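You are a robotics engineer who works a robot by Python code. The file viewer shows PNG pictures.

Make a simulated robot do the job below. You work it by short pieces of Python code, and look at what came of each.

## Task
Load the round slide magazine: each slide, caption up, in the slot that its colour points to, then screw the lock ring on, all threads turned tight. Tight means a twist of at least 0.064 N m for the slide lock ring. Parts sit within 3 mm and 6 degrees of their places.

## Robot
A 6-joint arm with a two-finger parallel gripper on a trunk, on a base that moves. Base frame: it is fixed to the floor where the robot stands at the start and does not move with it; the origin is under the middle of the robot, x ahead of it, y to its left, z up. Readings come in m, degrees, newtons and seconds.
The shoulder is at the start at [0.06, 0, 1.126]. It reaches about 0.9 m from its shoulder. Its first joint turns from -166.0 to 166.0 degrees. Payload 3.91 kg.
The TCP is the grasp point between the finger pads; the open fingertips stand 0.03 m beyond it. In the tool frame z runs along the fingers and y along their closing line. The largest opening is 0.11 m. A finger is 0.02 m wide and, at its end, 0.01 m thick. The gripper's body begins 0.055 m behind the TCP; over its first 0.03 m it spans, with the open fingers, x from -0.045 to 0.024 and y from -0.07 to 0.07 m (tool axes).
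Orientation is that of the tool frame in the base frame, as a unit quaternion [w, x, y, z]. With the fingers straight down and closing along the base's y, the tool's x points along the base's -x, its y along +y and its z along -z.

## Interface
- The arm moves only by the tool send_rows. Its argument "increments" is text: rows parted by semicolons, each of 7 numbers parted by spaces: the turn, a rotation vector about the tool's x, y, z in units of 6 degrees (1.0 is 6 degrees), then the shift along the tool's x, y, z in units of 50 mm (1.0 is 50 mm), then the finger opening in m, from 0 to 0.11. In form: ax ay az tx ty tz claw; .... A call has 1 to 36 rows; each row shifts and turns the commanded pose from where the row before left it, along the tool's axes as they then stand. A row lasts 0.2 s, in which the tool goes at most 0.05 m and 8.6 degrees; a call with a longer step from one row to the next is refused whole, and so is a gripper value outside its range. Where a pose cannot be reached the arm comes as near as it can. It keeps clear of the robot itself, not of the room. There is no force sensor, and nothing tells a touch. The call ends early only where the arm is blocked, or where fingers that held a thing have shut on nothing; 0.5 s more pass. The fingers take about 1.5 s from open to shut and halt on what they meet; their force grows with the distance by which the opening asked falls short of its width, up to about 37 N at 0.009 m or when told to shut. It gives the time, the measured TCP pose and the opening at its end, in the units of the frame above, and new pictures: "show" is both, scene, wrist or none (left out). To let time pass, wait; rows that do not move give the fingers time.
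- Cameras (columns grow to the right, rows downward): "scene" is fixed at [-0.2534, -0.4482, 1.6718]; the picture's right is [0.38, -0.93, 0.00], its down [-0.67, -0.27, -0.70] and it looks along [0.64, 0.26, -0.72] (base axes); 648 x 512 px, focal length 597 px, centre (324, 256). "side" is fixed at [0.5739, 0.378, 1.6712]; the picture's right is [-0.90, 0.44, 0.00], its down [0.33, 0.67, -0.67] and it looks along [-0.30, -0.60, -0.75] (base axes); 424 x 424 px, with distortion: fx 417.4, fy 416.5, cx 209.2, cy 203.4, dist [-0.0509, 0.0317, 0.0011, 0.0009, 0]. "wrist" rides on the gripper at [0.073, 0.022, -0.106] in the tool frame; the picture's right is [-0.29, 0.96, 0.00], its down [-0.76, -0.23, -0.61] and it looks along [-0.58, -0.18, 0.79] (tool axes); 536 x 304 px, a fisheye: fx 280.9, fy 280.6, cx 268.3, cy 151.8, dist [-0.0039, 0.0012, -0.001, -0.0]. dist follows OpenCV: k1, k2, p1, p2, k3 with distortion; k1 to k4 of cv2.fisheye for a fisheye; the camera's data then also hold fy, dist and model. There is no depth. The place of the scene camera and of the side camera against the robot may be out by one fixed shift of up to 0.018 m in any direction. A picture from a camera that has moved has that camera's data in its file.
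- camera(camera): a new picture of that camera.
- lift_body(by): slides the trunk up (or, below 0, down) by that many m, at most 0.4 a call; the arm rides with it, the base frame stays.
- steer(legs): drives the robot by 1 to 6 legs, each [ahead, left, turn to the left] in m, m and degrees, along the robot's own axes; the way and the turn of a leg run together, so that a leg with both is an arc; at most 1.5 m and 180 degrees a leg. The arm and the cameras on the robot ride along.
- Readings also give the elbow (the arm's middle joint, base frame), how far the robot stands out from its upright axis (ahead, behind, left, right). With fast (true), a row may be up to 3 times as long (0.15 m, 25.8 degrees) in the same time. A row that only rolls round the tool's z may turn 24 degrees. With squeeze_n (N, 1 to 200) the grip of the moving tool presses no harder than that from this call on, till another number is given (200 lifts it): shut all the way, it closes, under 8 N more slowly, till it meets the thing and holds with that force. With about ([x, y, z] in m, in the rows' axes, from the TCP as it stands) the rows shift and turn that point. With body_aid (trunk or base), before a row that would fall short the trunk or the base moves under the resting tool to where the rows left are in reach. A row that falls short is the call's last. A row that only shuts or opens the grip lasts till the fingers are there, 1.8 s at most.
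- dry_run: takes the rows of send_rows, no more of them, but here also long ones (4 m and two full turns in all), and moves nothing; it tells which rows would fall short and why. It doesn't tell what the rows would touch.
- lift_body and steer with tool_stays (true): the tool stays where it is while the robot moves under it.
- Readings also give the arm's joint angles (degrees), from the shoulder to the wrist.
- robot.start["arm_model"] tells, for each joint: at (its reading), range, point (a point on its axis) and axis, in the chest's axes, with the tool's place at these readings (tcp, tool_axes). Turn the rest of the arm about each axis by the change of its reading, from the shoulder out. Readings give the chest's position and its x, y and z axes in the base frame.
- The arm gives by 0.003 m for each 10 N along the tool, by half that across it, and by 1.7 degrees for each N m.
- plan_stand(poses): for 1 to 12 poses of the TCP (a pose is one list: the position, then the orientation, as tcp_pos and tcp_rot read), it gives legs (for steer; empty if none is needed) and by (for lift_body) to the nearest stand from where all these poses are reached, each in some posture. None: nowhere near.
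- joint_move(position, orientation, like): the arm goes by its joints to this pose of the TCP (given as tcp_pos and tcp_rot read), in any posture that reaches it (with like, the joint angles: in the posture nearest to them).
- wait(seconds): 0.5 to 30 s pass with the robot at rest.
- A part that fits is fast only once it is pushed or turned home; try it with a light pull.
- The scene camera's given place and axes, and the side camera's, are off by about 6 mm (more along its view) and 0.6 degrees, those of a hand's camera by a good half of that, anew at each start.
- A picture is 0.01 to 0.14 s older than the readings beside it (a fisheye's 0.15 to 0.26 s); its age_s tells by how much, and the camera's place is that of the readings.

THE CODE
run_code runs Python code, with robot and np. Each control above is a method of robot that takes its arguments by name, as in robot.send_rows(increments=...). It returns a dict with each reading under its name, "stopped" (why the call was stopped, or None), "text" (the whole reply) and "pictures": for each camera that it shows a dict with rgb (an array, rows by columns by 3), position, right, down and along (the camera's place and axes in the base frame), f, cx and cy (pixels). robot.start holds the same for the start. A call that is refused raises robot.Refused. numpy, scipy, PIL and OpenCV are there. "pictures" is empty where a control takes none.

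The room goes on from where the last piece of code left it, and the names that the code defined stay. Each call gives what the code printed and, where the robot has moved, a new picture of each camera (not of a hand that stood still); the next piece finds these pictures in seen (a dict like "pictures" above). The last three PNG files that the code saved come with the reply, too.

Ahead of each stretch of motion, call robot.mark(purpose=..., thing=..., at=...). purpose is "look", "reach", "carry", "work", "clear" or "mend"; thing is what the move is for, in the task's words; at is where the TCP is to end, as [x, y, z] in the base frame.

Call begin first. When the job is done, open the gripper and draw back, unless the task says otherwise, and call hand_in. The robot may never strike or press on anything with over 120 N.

Request:
begin()

```text
The code runs in /workdir/runs/start0.
clock: 0.0
tcp_pos: [0.2595, 0.2221, 1.2094]
tcp_rot: [0.0, 0.0, 1.0, 0.001]
width: 0.1098
joint angles: [-48.1, -0.1, 0.0, 97.8, 0.0, 82.3, 48.1]
elbow: [0.0383, -0.022, 1.4874]
trunk travel left (down, up): [-0.566, 0.024]
robot x, y, heading: [0.0011, 0.0022, 0.0]
stands out: [0.313, 0.296, 0.296, 0.296]
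chest position: [0.0002, 0.0006, 1.1267]
chest axes: [[1.0, 0.0, 0.0], [0.0, 1.0, -0.0007], [0.0, 0.0007, 1.0]]
at 0 s; pictures: scene, wrist, side
```

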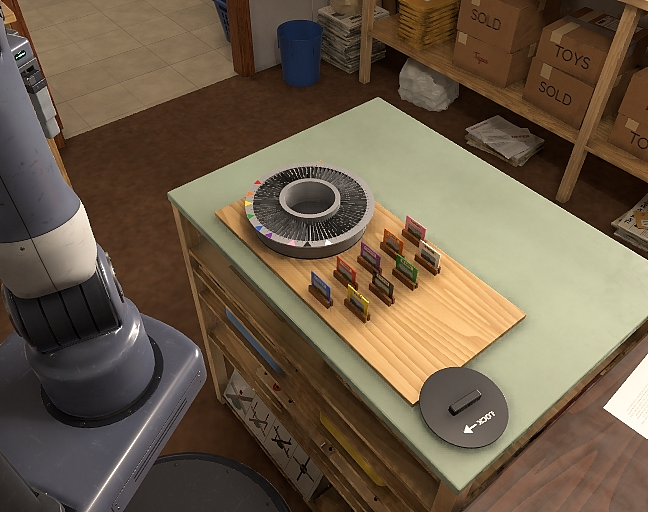

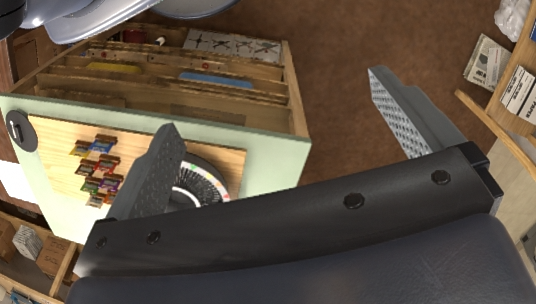

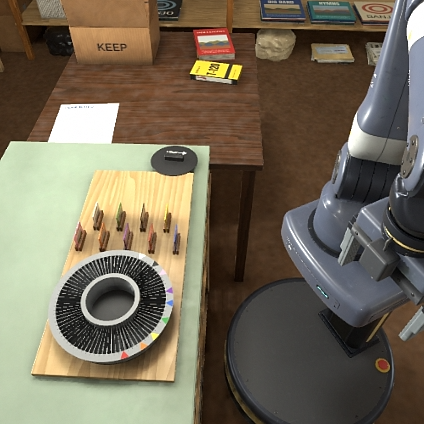

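```python
import cv2, numpy as np
from PIL import Image
print(robot.start.keys())
print(robot.start['arm_model'])
P=robot.start['pictures']
for k,v in P.items():
    print(k,{a:b for a,b in v.items() if a!='rgb'})
def crop(p,box,s,name,interp=cv2.INTER_CUBIC):
    im=p['rgb'] if isinstance(p,dict) else p
    x0,y0,x1,y1=box
    c=cv2.resize(np.ascontiguousarray(im[y0:y1,x0:x1]),None,fx=s,fy=s,interpolation=interp)
    Image.fromarray(c).save(name)
crop(P['scene'],(230,145,390,275),7,'a.png')
crop(P['scene'],(295,205,455,335),7,'b.png')
crop(P['side'],(35,185,205,375),6,'c.png')
```

```text
dict_keys(['stopped', 'text', 'clock', 'tcp_pos', 'tcp_rot', 'width', 'joint angles', 'elbow', 'trunk travel left (down, up)', 'robot x, y, heading', 'stands out', 'chest position', 'chest axes', 'pictures', 'arm_model'])
{'at': [-48.11, -0.13, 0.0, 97.83, -0.01, 82.3, 48.09], 'range': [[-164.0, 164.0], [-84.0, 118.0], [0.0, 0.0], [2.0, 152.0], [-164.0, 164.0], [-115.0, 115.0], [-172.0, 172.0]], 'point': [[0.06, -0.0007, -0.1655], [0.06, -0.0008, 0.0002], [0.0599, -0.0011, 0.1094], [0.0394, -0.0241, 0.3641], [0.1079, 0.0523, 0.32], [0.2591, 0.2209, 0.2895], [0.2591, 0.2209, 0.2195]], 'axis': [[0.0, 0.0007, -1.0], [-0.7444, 0.6678, 0.0005], [0.0, 0.0, 0.0], [-0.7444, 0.6678, 0.0005], [0.6617, 0.7378, -0.1334], [-0.7444, 0.6677, 0.0004], [0.0, 0.0007, -1.0]], 'slides': [False, False, False, False, False, False, False], 'tcp': [0.2591, 0.221, 0.0845], 'tool_axes': [[-1.0, -0.0003, 0.0], [-0.0003, 1.0, 0.0007], [0.0, 0.0007, -1.0]]}
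scene {'position': array([-0.2534, -0.4482,  1.6718]), 'right': array([ 0.3751, -0.927 ,  0.    ]), 'down': array([-0.6662, -0.2696, -0.6953]), 'along': array([ 0.6446,  0.2608, -0.7187]), 'f': 596.6, 'cx': 324.0, 'cy': 256.0, 'age_s': 0.119}
wrist {'position': array([0.1862, 0.2444, 1.3155]), 'right': array([ 0.29  ,  0.957 , -0.0011]), 'down': array([ 0.7598, -0.2295,  0.6083]), 'along': array([ 0.5819, -0.1773, -0.7937]), 'f': 280.9, 'cx': 268.3, 'cy': 151.8, 'fy': 280.6, 'dist': array([-0.0039,  0.0012, -0.001 , -0.    ]), 'model': 'fisheye', 'age_s': 0.184}
side {'position': array([0.5739, 0.378 , 1.6712]), 'right': array([-0.8959,  0.4443,  0.    ]), 'down': array([ 0.3314,  0.6682, -0.6662]), 'along': array([-0.296 , -0.5968, -0.7458]), 'f': 417.4, 'cx': 209.2, 'cy': 203.4, 'fy': 416.5, 'dist': array([-0.0509,  0.0317,  0.0011,  0.0009,  0.    ]), 'model': 'radial', 'age_s': 0.114}
at 0 s; pictures: a.png, b.png, c.png
```

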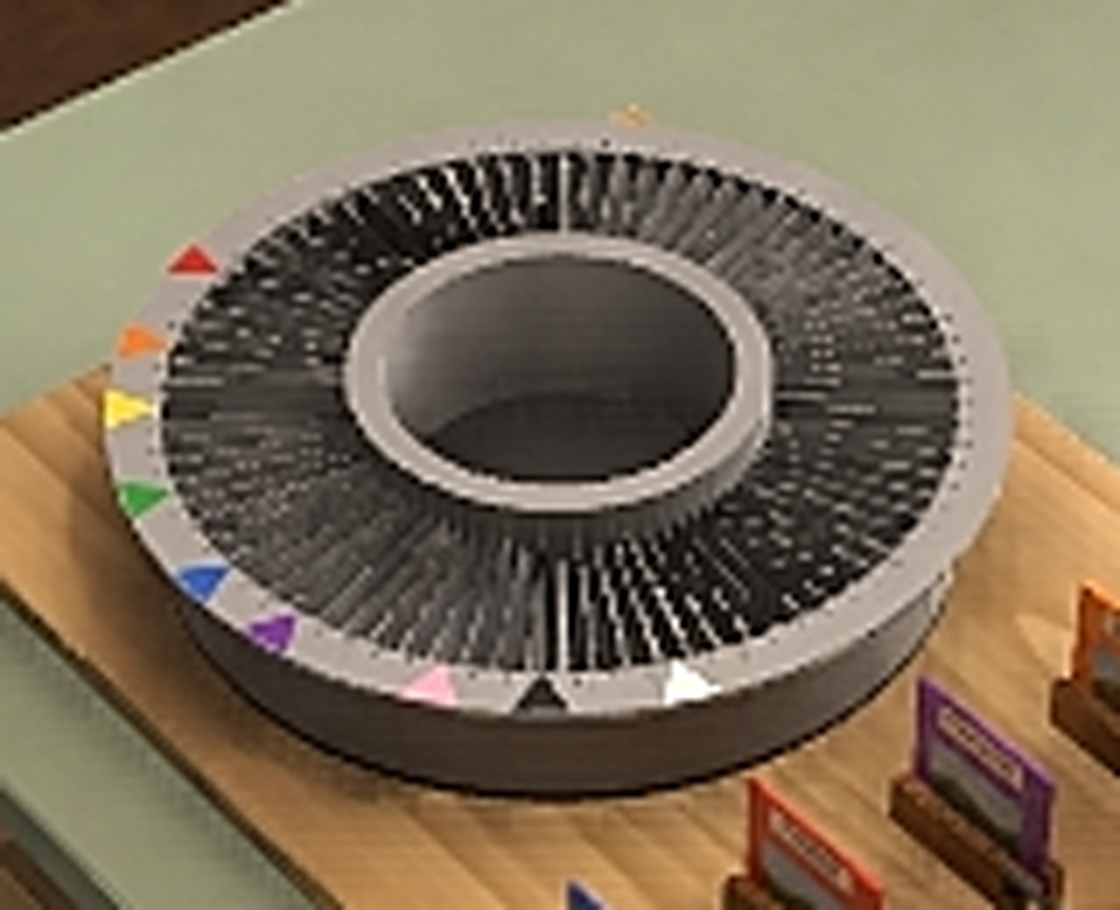

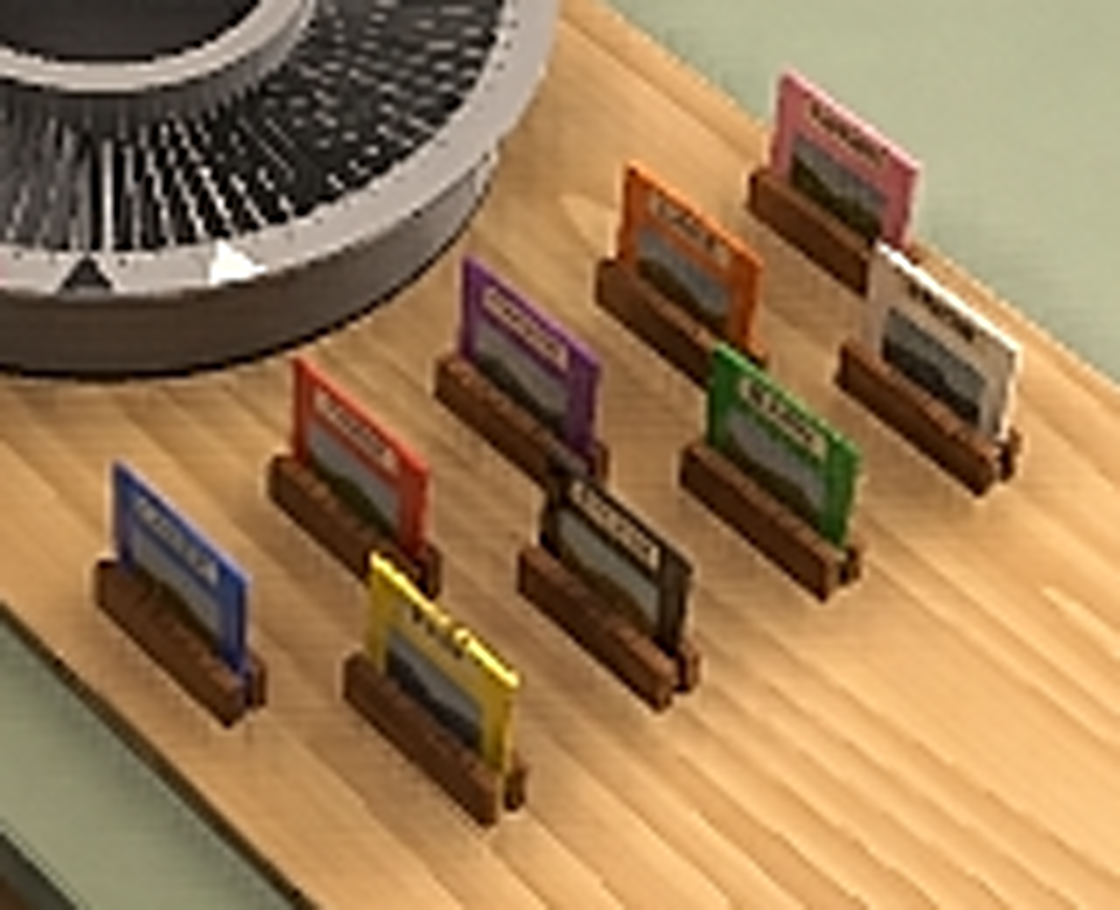

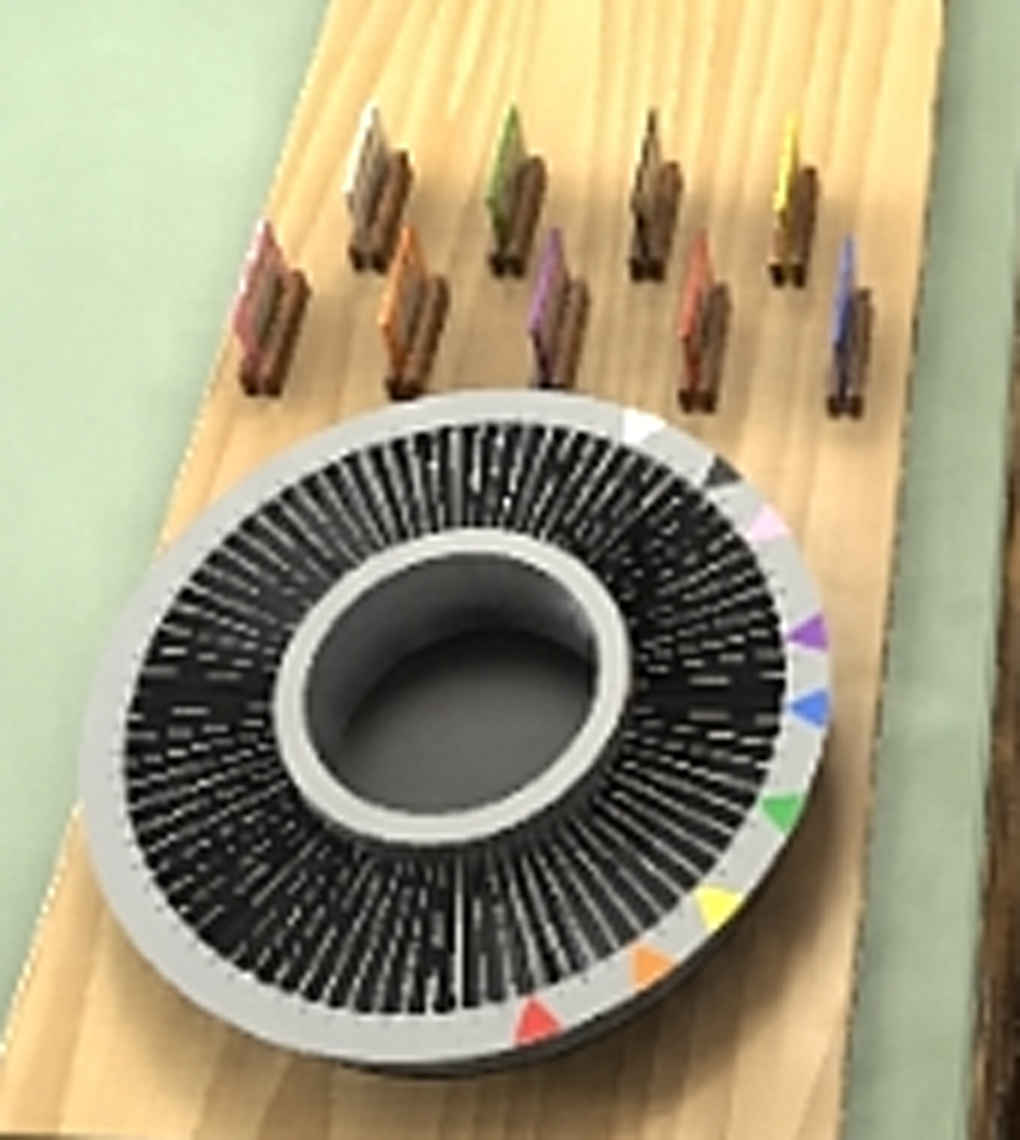

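```python
from scipy.spatial.transform import Rotation as Rot
from scipy.optimize import least_squares
def camR(p): return np.array([p['right'],p['down'],p['along']],float)
def Kmat(p): return np.array([[p['f'],0,p['cx']],[0,p.get('fy',p['f']),p['cy']],[0,0,1.]])
def proj(p,X):
    X=np.atleast_2d(np.array(X,float)); Xc=(X-p['position'])@camR(p).T
    m=p.get('model'); fx=p['f']; fy=p.get('fy',fx)
    if m=='fisheye':
        r=np.hypot(Xc[:,0],Xc[:,1])+1e-12; th=np.arctan2(r,Xc[:,2]); k=p['dist']
        td=th*(1+k[0]*th**2+k[1]*th**4+k[2]*th**6+k[3]*th**8)
        x=Xc[:,0]/r*td; y=Xc[:,1]/r*td
    else:
        x=Xc[:,0]/Xc[:,2]; y=Xc[:,1]/Xc[:,2]
        if m=='radial':
            k1,k2,p1,p2,k3=p['dist']; r2=x*x+y*y; s=1+k1*r2+k2*r2*r2+k3*r2**3
            x,y=x*s+2*p1*x*y+p2*(r2+2*x*x), y*s+p1*(r2+2*y*y)+2*p2*x*y
    return np.c_[fx*x+p['cx'],fy*y+p['cy']]
def ray(p,uv):
    uv=np.atleast_2d(np.array(uv,float)); m=p.get('model'); fx=p['f']; fy=p.get('fy',fx)
    x=(uv[:,0]-p['cx'])/fx; y=(uv[:,1]-p['cy'])/fy
    if m=='fisheye':
        td=np.hypot(x,y)+1e-12; th=td.copy(); k=p['dist']
        for i in range(20): th=td/(1+k[0]*th**2+k[1]*th**4+k[2]*th**6+k[3]*th**8)
        d=np.c_[x/td*np.sin(th),y/td*np.sin(th),np.cos(th)]
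    else:
        if m=='radial':
            u=cv2.undistortPoints(uv.reshape(-1,1,2),Kmat(p),np.array(p['dist'])).reshape(-1,2); x,y=u[:,0],u[:,1]
        d=np.c_[x,y,np.ones(len(x))]
    d=d@camR(p); return d/np.linalg.norm(d,axis=1,keepdims=True)
def onz(p,uv,z):
    d=ray(p,uv); t=(z-p['position'][2])/d[:,2]; return p['position']+d*t[:,None]
def tri(obs):
    A=np.zeros((3,3)); b=np.zeros(3)
    for p,uv in obs:
        d=ray(p,uv)[0]; M=np.eye(3)-np.outer(d,d); A+=M; b+=M@p['position']
    X=np.linalg.solve(A,b)
    return X,[np.round(proj(p,X)[0]-np.array(uv),2) for p,uv in obs]
def uc(box,s,pt): return (box[0]+(pt[0]+.5)/s-.5, box[1]+(pt[1]+.5)/s-.5)
S,D=P['scene'],P['side']
A=lambda x,y:uc((230,145),7,(x,y)); B=lambda x,y:uc((295,205),7,(x,y)); C=lambda x,y:uc((35,185),6,(x,y))
arr={'red':((192,262),(537,1024)),'orange':((137,343),(648,965)),'yellow':((124,409),(715,906)),'green':((141,497),(783,808)),'blue':((203,579),(812,709)),'purple':((275,632),(810,633)),'pink':((433,688),(767,523)),'black':((541,698),(720,473)),'white':((686,684),(641,426))}
for k,(a,c) in arr.items(): print(k,*tri([(S,A(*a)),(D,C(*c))]))
sl={'blue':(((116,461),(836,325)),((249,580),(850,232))),'red':(((299,357),(684,322)),((430,466),(704,228))),'purple':(((467,257),(533,316)),((601,362),(555,227))),'orange':(((630,163),(384,314)),((763,262),(409,224))),'pink':(((784,70),(238,309)),((919,166),(265,219))),'yellow':(((375,553),(778,197)),((517,679),(794,112))),'black':(((552,444),(635,194)),((692,563),(654,108))),'green':(((719,342),(491,190)),((860,454),(513,104))),'white':(((879,242),(349,187)),((1020,347),(374,101)))}
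for k,v in sl.items():
    for a,c in v: print(k,*tri([(S,B(*a)),(D,C(*c))]))
crop(S,(405,355,525,460),9,'a.png')
crop(D,(140,135,210,185),14,'b.png')
crop(P['wrist'],(0,90,270,230),5,'c.png')
```

```text
red [0.58075349 0.03548944 0.90290063] [array([ 0.55, -0.3 ]), array([0.6 , 0.29])]
orange [0.54244839 0.03327793 0.9030511 ] [array([ 0.82, -0.43]), array([0.87, 0.4 ])]
yellow [0.51606878 0.02395792 0.90242314] [array([ 0.84, -0.43]), array([0.86, 0.39])]
green [0.48363216 0.00230243 0.90350983] [array([ 0.72, -0.36]), array([0.7 , 0.31])]
blue [ 0.460927   -0.02756518  0.90284786] [array([ 0.61, -0.32]), array([0.57, 0.25])]
purple [ 0.449912   -0.05463743  0.90292217] [array([ 0.78, -0.41]), array([0.7 , 0.31])]
pink [ 0.44626385 -0.10244127  0.90330991] [array([ 0.89, -0.5 ]), array([0.77, 0.36])]
black [ 0.45357771 -0.13000368  0.90317123] [array([ 0.86, -0.5 ]), array([0.74, 0.36])]
white [ 0.4724906  -0.16284718  0.90292699] [array([ 0.66, -0.41]), array([0.56, 0.28])]
blue [ 0.39041643 -0.16629753  0.91166056] [array([ 1.43, -0.81]), array([1.13, 0.53])]
blue [ 0.36769651 -0.2093759   0.90847579] [array([ 0.69, -0.41]), array([0.51, 0.24])]
red [ 0.44165596 -0.19455981  0.91033989] [array([ 1.1 , -0.69]), array([0.89, 0.46])]
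red [ 0.41869523 -0.23697354  0.9087287 ] [array([ 0.4 , -0.26]), array([0.3 , 0.15])]
purple [ 0.49212599 -0.22217729  0.91053777] [array([ 1.21, -0.82]), array([1.02, 0.56])]
purple [ 0.47076206 -0.26472472  0.9069496 ] [array([ 0.49, -0.34]), array([0.39, 0.21])]
orange [ 0.54318607 -0.24982204  0.90912319] [array([ 1.  , -0.73]), array([0.87, 0.5 ])]
orange [ 0.52207048 -0.29238495  0.90620025] [array([ 0.53, -0.39]), array([0.43, 0.25])]
pink [ 0.59331124 -0.27713398  0.90953619] [array([ 0.78, -0.61]), array([0.69, 0.42])]
pink [ 0.57290207 -0.32042464  0.90615463] [array([ 0.49, -0.39]), array([0.41, 0.26])]
yellow [ 0.38627065 -0.23574116  0.91079035] [array([ 1.13, -0.7 ]), array([0.84, 0.43])]
yellow [ 0.36311756 -0.27910324  0.90730885] [array([ 0.43, -0.27]), array([0.3 , 0.14])]
black [ 0.43677045 -0.26343799  0.9101214 ] [array([ 0.8 , -0.54]), array([0.61, 0.33])]
black [ 0.41378979 -0.30663143  0.90731493] [array([ 0.44, -0.3 ]), array([0.31, 0.17])]
green [ 0.48737881 -0.29137173  0.90936052] [array([ 0.84, -0.6 ]), array([0.66, 0.38])]
green [ 0.46490913 -0.3347034   0.90682451] [array([ 0.56, -0.41]), array([0.42, 0.24])]
white [ 0.53817648 -0.31900054  0.90888509] [array([ 0.62, -0.47]), array([0.5 , 0.31])]
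white [ 0.51617151 -0.36226531  0.90675612] [array([ 0.43, -0.33]), array([0.33, 0.2 ])]
at 0 s; pictures: a.png, b.png, c.png
```

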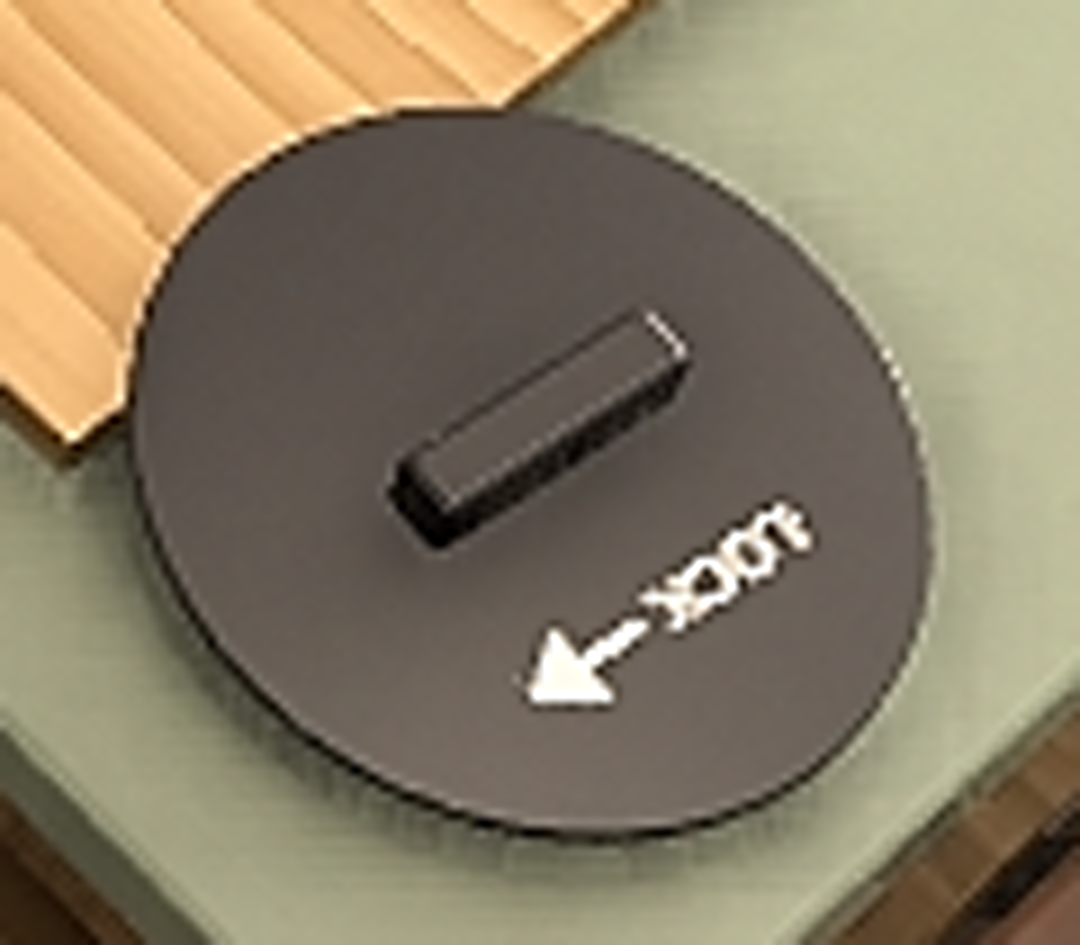

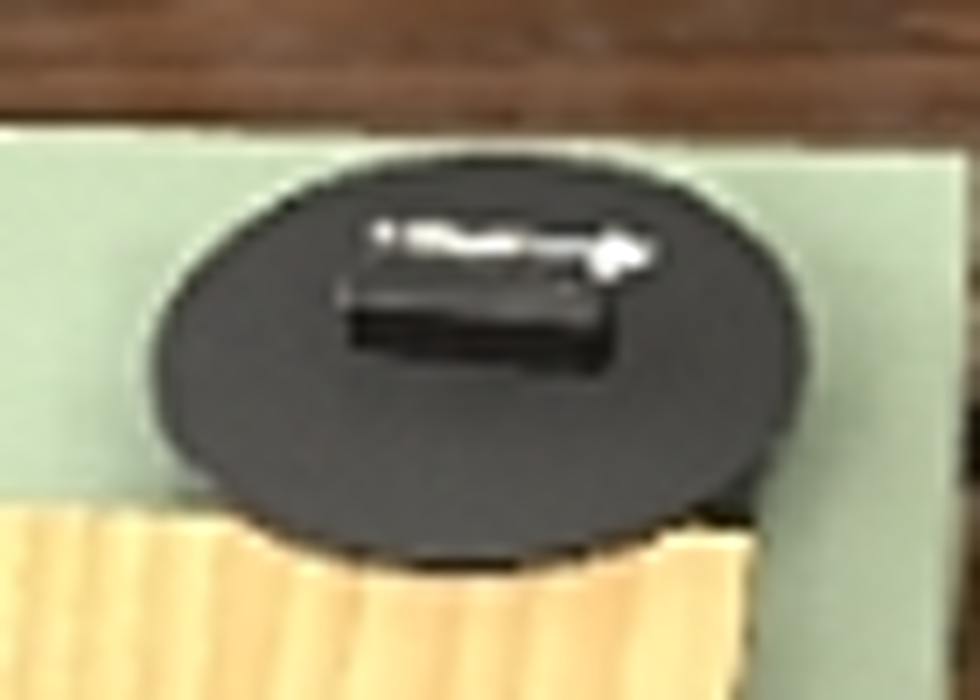

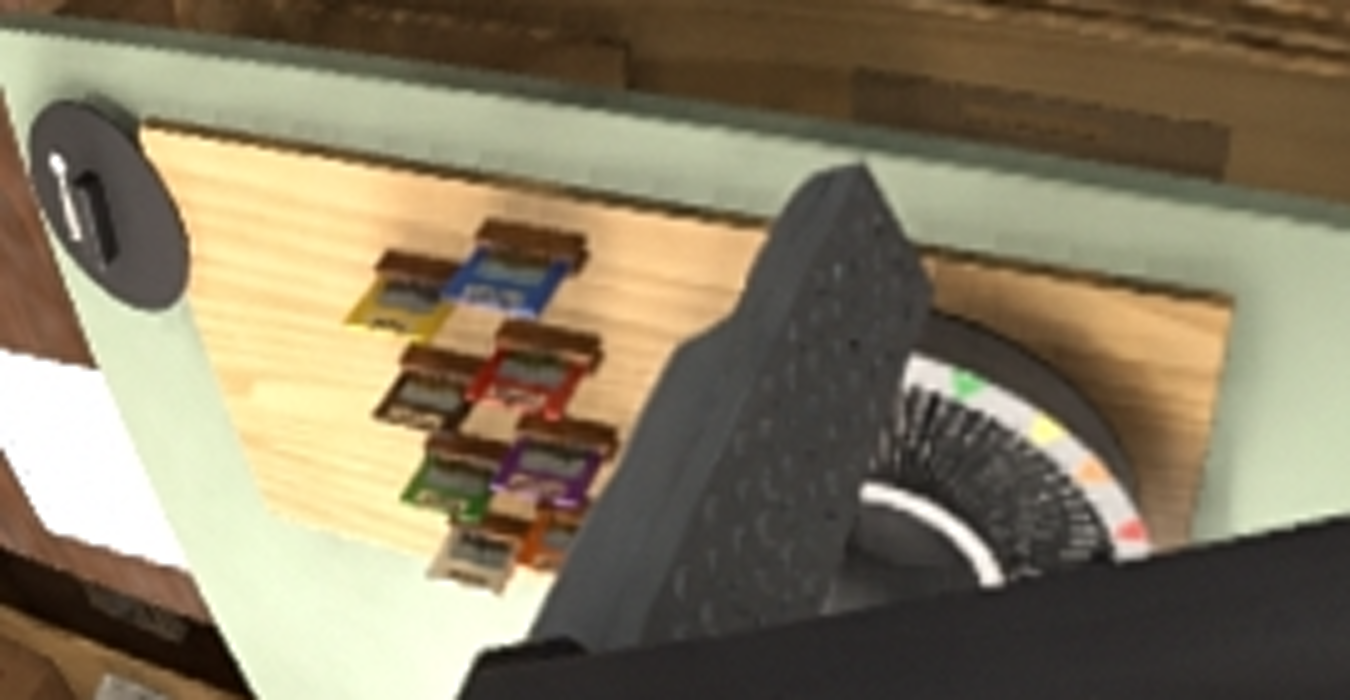

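```python
AP={k:tri([(S,A(*a)),(D,C(*c))])[0] for k,(a,c) in arr.items()}
Q=np.array(list(AP.values()))
r=least_squares(lambda v:np.hypot(Q[:,0]-v[0],Q[:,1]-v[1])-v[2],[.56,-.08,.12]); print(r.x,r.fun)
c0=r.x[:2]
ang=np.degrees(np.arctan2(Q[:,1]-c0[1],Q[:,0]-c0[0]))%360; print(ang,np.diff(ang))
# hub top centre, hub floor
print('hub',tri([(S,A(560,372)),(D,C(453,686))]))
print('rim',tri([(S,A(559,417)),(D,C(455,725))]))
# board corners
print('board',tri([(S,(215.5,212)),(D,(173,379.5))]),tri([(S,(525,314.5)),(D,(96,170.5))]),tri([(S,(412.5,403.5)),(D,(193.5,172.5))]))
print('table',tri([(S,(459,488)),(D,(209,145.5))]))
E=lambda x,y:uc((405,355),9,(x,y)); F=lambda x,y:uc((140,135),14,(x,y))
print('ring',tri([(S,E(533,470)),(D,F(481,358))]),'arrow',tri([(S,E(563,678)),(D,F(618,254))]))
print('bar',tri([(S,E(648,312)),(D,F(345,305))]),tri([(S,E(412,458)),(D,F(606,330))]))
def ortho(p,c,z,half,res):
    n=int(2*half/res); g=(np.arange(n)-n/2+.5)*res
    X,Y=np.meshgrid(c[0]+g,c[1]-g); uv=proj(p,np.c_[X.ravel(),Y.ravel(),np.full(X.size,z)]).astype(np.float32)
    return cv2.remap(p['rgb'],uv[:,0].reshape(n,n),uv[:,1].reshape(n,n),cv2.INTER_CUBIC)
Image.fromarray(np.hstack([ortho(S,c0,.903,.14,.0004),ortho(D,c0,.903,.14,.0004)])).save('a.png')
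```

```text
[ 0.56819894 -0.08660179  0.1225718 ] [ 1.63217672e-04  4.23767760e-05 -3.38408338e-04  1.29057755e-04
 -1.27569137e-04 -4.21319579e-05  3.87771056e-04 -8.54903764e-06
 -2.05764763e-04]
[ 84.12895245 102.12310458 115.24440946 133.56768321 151.17401866
 164.87828786 187.4013295  200.73941861 218.54234308] [17.99415213 13.12130487 18.32327375 17.60633545 13.7042692  22.52304165
 13.33808911 17.80292447]
hub (array([ 0.56839577, -0.08605658,  0.90948628]), [array([ 0.46, -0.29]), array([0.45, 0.24])])
rim (array([ 0.57223609, -0.08374445,  0.88897688]), [array([ 0.45, -0.29]), array([0.45, 0.23])])
board (array([0.51260385, 0.1006442 , 0.85551398]), [array([ 0.52, -0.23]), array([0.55, 0.24])]) (array([ 0.48113573, -0.52990429,  0.85405238]), [array([ 0.53, -0.41]), array([0.33, 0.22])]) (array([ 0.23773581, -0.39695967,  0.85642756]), [array([ 0.55, -0.35]), array([0.31, 0.14])])
table (array([ 0.14092807, -0.49399948,  0.84477781]), [array([ 0.75, -0.47]), array([0.36, 0.16])])
ring (array([ 0.26492018, -0.47186632,  0.85266384]), [array([ 1.04, -0.68]), array([0.57, 0.31])]) arrow (array([ 0.22730414, -0.48527845,  0.8557044 ]), [array([ 1.33, -0.85]), array([0.69, 0.37])])
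bar (array([ 0.29048034, -0.48224856,  0.86983741]), [array([ 0.53, -0.36]), array([0.29, 0.16])]) (array([ 0.24648561, -0.45104191,  0.87097834]), [array([ 0.13, -0.1 ]), array([0.07, 0.02])])
at 0 s; pictures: a.png
```

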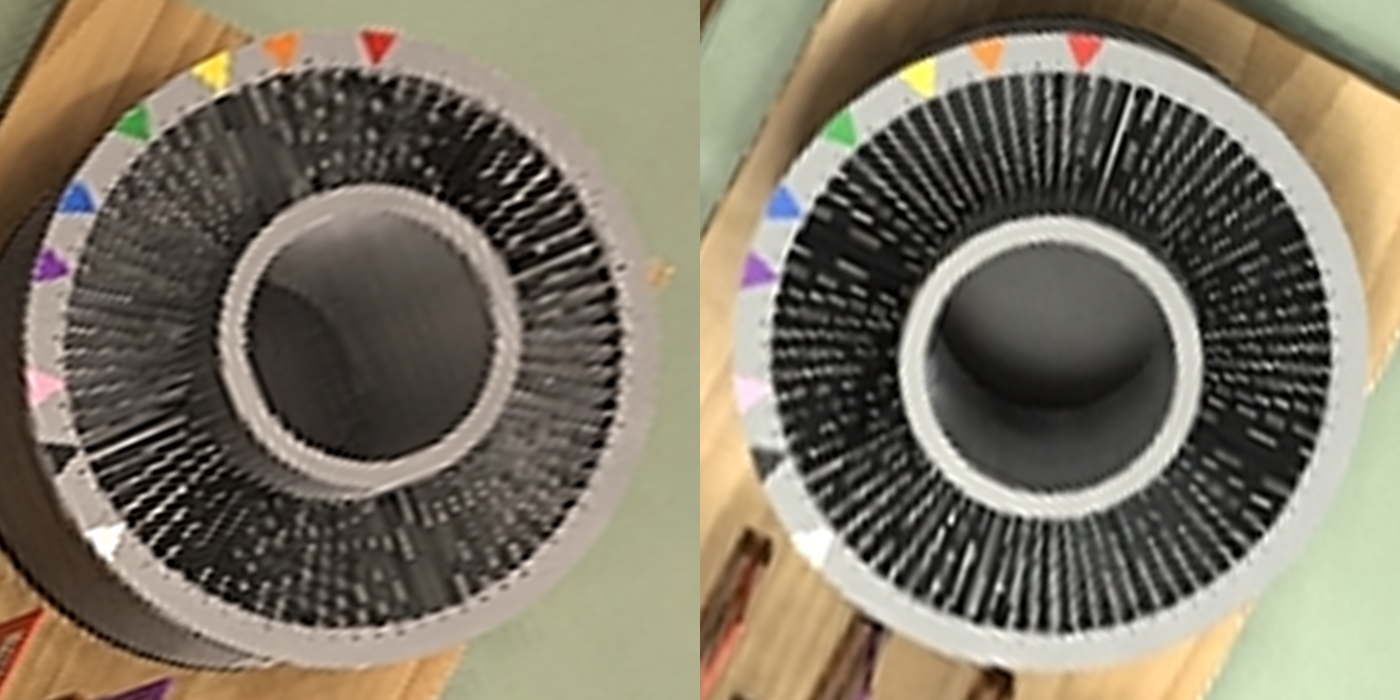

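```python
def Rq(q): return Rot.from_quat([q[1],q[2],q[3],q[0]]).as_matrix()
def Ryaw(y):
    a=np.radians(y); x=np.array([np.cos(a),np.sin(a),0]); z=np.array([0,0,-1.]); return np.c_[x,np.cross(z,x),z]
def yaw_of(R): return np.degrees(np.arctan2(R[1,0],R[0,0]))%360
st={'p':np.array(robot.start['tcp_pos'],float),'R':Rq(robot.start['tcp_rot']),'w':0.11}
LOG=[]
def rows_for(poses):
    p,R=st['p'].copy(),st['R'].copy(); out=[]
    for pn,Rn,w in poses:
        t=R.T@(pn-p)/.05; a=np.degrees(Rot.from_matrix(R.T@Rn).as_rotvec())/6
        out.append(' '.join('%.5f'%v for v in [*a,*t])+' %.4f'%w); p,R=pn,Rn
    return '; '.join(out)
def send(poses,show='wrist',**kw):
    r=robot.send_rows(increments=rows_for(poses),show=show,**kw) if show else robot.send_rows(increments=rows_for(poses),**kw)
    st['p'],st['R'],st['w']=poses[-1][0].copy(),poses[-1][1].copy(),poses[-1][2]
    Rm=Rq(r['tcp_rot']); r['cmd']=(st['p'].copy(),st['R'].copy()); LOG.append(r)
    print('#%d t=%.1f'%(len(LOG)-1,r['clock']),'pos',r['tcp_pos'],'err mm',np.round((np.array(r['tcp_pos'])-st['p'])*1e3,2),'rot err',np.round(np.degrees(Rot.from_matrix(st['R'].T@Rm).as_rotvec()),2),'w',r['width'],'stopped',r['stopped'])
    return r
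def line(p1,R1,w1,n,ease=True):
    p0,R0,w0=st['p'],st['R'],st['w']; p1=np.array(p1,float); rv=Rot.from_matrix(R0.T@R1).as_rotvec(); out=[]
    for i in range(1,n+1):
        s=i/n
        if ease: s=.5*s+.5*(3*s*s-2*s**3)
        out.append((p0+(p1-p0)*s,R0@Rot.from_rotvec(rv*s).as_matrix(),w0+(w1-w0)*s))
    return out
SL={k:np.mean([tri([(S,B(*a)),(D,C(*c))])[0] for a,c in v],0) for k,v in sl.items()}
IDX=dict(red=0,orange=4,yellow=7,green=11,blue=15,purple=18,pink=23,black=26,white=30)
def q_of(R):
    q=Rot.from_matrix(R).as_quat(); return [q[3],q[0],q[1],q[2]]
poses=[[*SL['white'][:2],.93,*q_of(Ryaw(241.7))],[*SL['pink'][:2],.93,*q_of(Ryaw(241.7))],[.577,0,.94,*q_of(Ryaw(84))],[.265,-.47,.89,*q_of(Ryaw(160))],[.568,-.087,.95,*q_of(Ryaw(160))]]
print(robot.plan_stand(poses=[[float(x) for x in p] for p in poses])['text'])
robot.mark(purpose='reach',thing='white slide',at=[float(SL['white'][0]),float(SL['white'][1]),0.93])
r=send(line([.41,-.01,1.07],Ryaw(188),.085,10))
print(r['text'])
crop(r['pictures']['wrist'],(0,0,536,304),2.5,'a.png')
```

```text
legs: [[0.0, -0.075, 0.0]]
by: 0.0
#0 t=2.6 pos [0.4097, -0.0106, 1.0704] err mm [-0.3 -0.6  0.4] rot err [ 0.24 -0.1   0.32] w 0.085 stopped None
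clock: 2.6
tcp_pos: [0.4097, -0.0106, 1.0704]
tcp_rot: [0.001, -0.067, 0.998, -0.002]
width: 0.085
joint angles: [1.6, 17.8, 0.0, 104.9, -0.2, 57.2, -9.2]
elbow: [0.1423, -0.0016, 1.4817]
joints allow a turn about the tool's z of: [180.0, -160.0]
trunk travel left (down, up): [-0.566, 0.024]
robot x, y, heading: [0.0011, 0.0022, 0.0]
stands out: [0.457, 0.296, 0.296, 0.296]
chest position: [0.0006, 0.0003, 1.1267]
chest axes: [[1.0, 0.0, -0.0004], [0.0, 1.0, -0.0004], [0.0004, 0.0004, 1.0]]
at 3 s; pictures: scene, wrist, side, a.png
```

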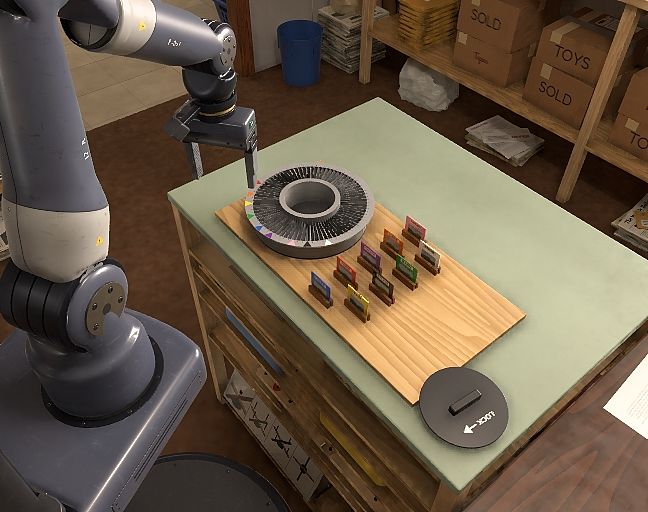

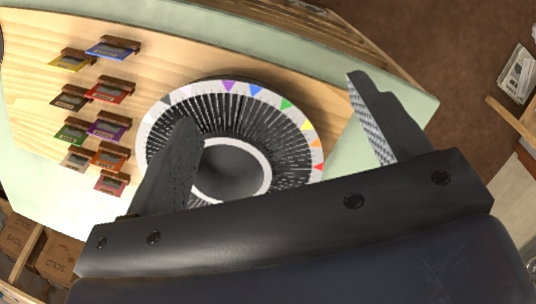

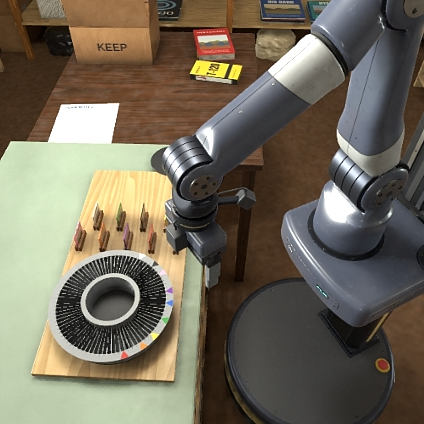

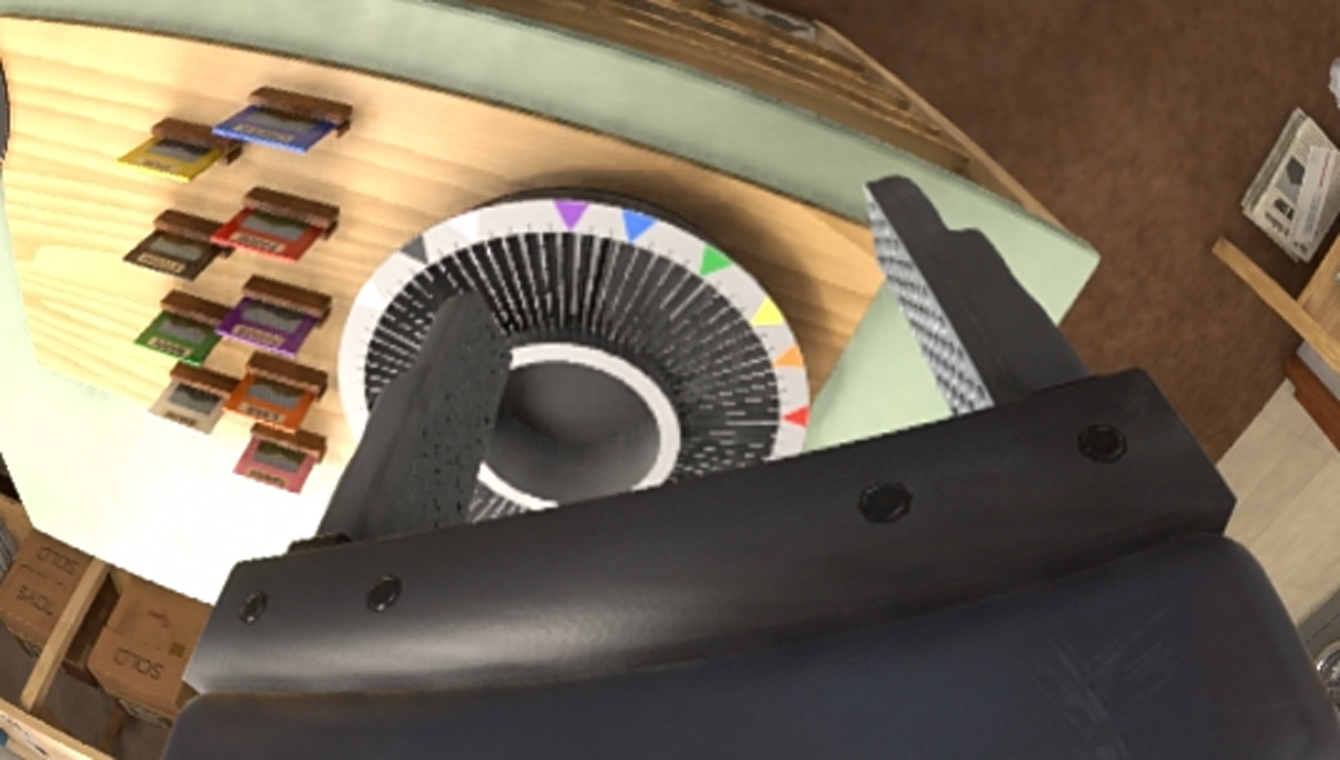

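```python
V=[]
def snap():
    r=robot.camera(camera='wrist'); p=r['pictures']['wrist']
    src=r if 'tcp_pos' in r else LOG[-1]
    p['tcp']=np.array(src['tcp_pos']); p['q']=src['tcp_rot']; p['w']=src['width']; p['cmd']=(st['p'].copy(),st['R'].copy()); V.append(p)
    print('view',len(V)-1,'has tcp','tcp_pos' in r,p['tcp'],p['q'],p['w'],p['position'],p['right'],p['along']); return p
snap()
def dry(p,y):
    r=robot.dry_run(increments=rows_for([(np.array(p,float),Ryaw(y),.05)])); print(np.round(p,3),y,r['text'][:400])
dry([*SL['white'][:2],.93],241.7);dry([*SL['pink'][:2],.93],241.7);dry([*SL['pink'][:2],1.0],241.7);dry([.577,0,.94],84);dry([.265,-.47,.89],160);dry([.568,-.087,.95],160)
```

```text
view 0 has tcp False [ 0.4097 -0.0106  1.0704] [0.001, -0.067, 0.998, -0.002] 0.085 [0.3347 0.0029 1.176 ] [ 0.1578  0.9875 -0.0044] [ 0.6021 -0.0997 -0.7922]
[ 0.527 -0.341  0.93 ] 241.7 every row is in reach
[ 0.583 -0.299  0.93 ] 241.7 every row is in reach
[ 0.583 -0.299  1.   ] 241.7 every row is in reach
[0.577 0.    0.94 ] 84 every row is in reach
[ 0.265 -0.47   0.89 ] 160 every row is in reach
[ 0.568 -0.087  0.95 ] 160 every row is in reach
at 3 s; pictures: scene, wrist, side
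```

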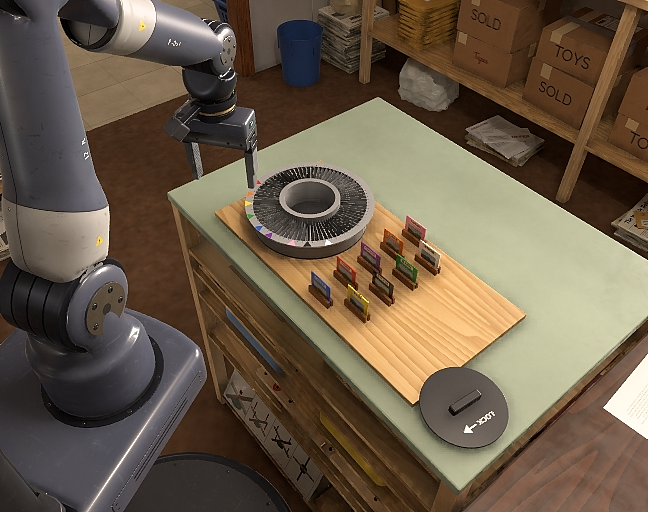

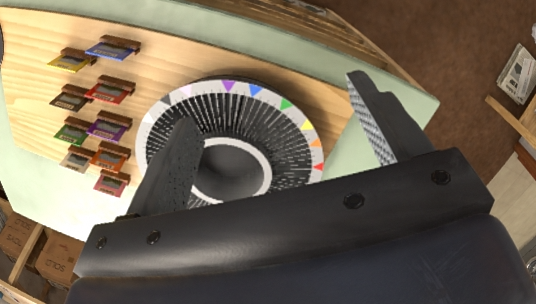

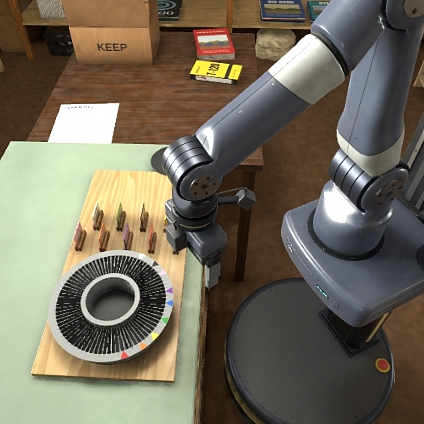

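```python
W0=V[0]
G=lambda x,y:uc((0,0),2.5,(x,y))
for k,uv in dict(red=(798,415),green=(715,261),purple=(570,211)).items(): print(k,proj(W0,AP[k]),G(*uv))
r=send(line([.475,-.095,0.995],Ryaw(198),.075,5),show=None); snap()
r=send(line([.50,-.185,0.985],Ryaw(214),.065,4),show=None); snap()
crop(V[1],(60,0,460,220),3.5,'a.png');crop(V[2],(60,0,460,220),3.5,'b.png')
```

```text
red [[323.6446992  168.58572159]] (318.9, 165.7)
green [[290.22263129 106.69571642]] (285.7, 104.1)
purple [[233.07128033  86.52408084]] (227.7, 84.1)
#1 t=4.4 pos [0.4751, -0.096, 0.996] err mm [ 0.1 -1.   1. ] rot err [ 0.13 -0.1  -0.06] w 0.0748 stopped None
view 1 has tcp False [ 0.4751 -0.096   0.996 ] [0.001, -0.157, 0.988, -0.001] 0.0748 [ 0.3995 -0.097   1.1021] [-0.0221  0.9998 -0.0015] [ 0.6101  0.0123 -0.7922]
#2 t=5.7 pos [0.4997, -0.1864, 0.9867] err mm [-0.3 -1.4  1.7] rot err [0.11 0.03 0.17] w 0.0668 stopped None
view 2 has tcp False [ 0.4997 -0.1864  0.9867] [0.0, -0.291, 0.957, -0.001] 0.0668 [ 0.4268 -0.2077  1.0928] [-2.915e-01  9.566e-01 -9.000e-04] [ 0.5825  0.1768 -0.7933]
at 6 s; pictures: scene, wrist, side, a.png, b.png
```

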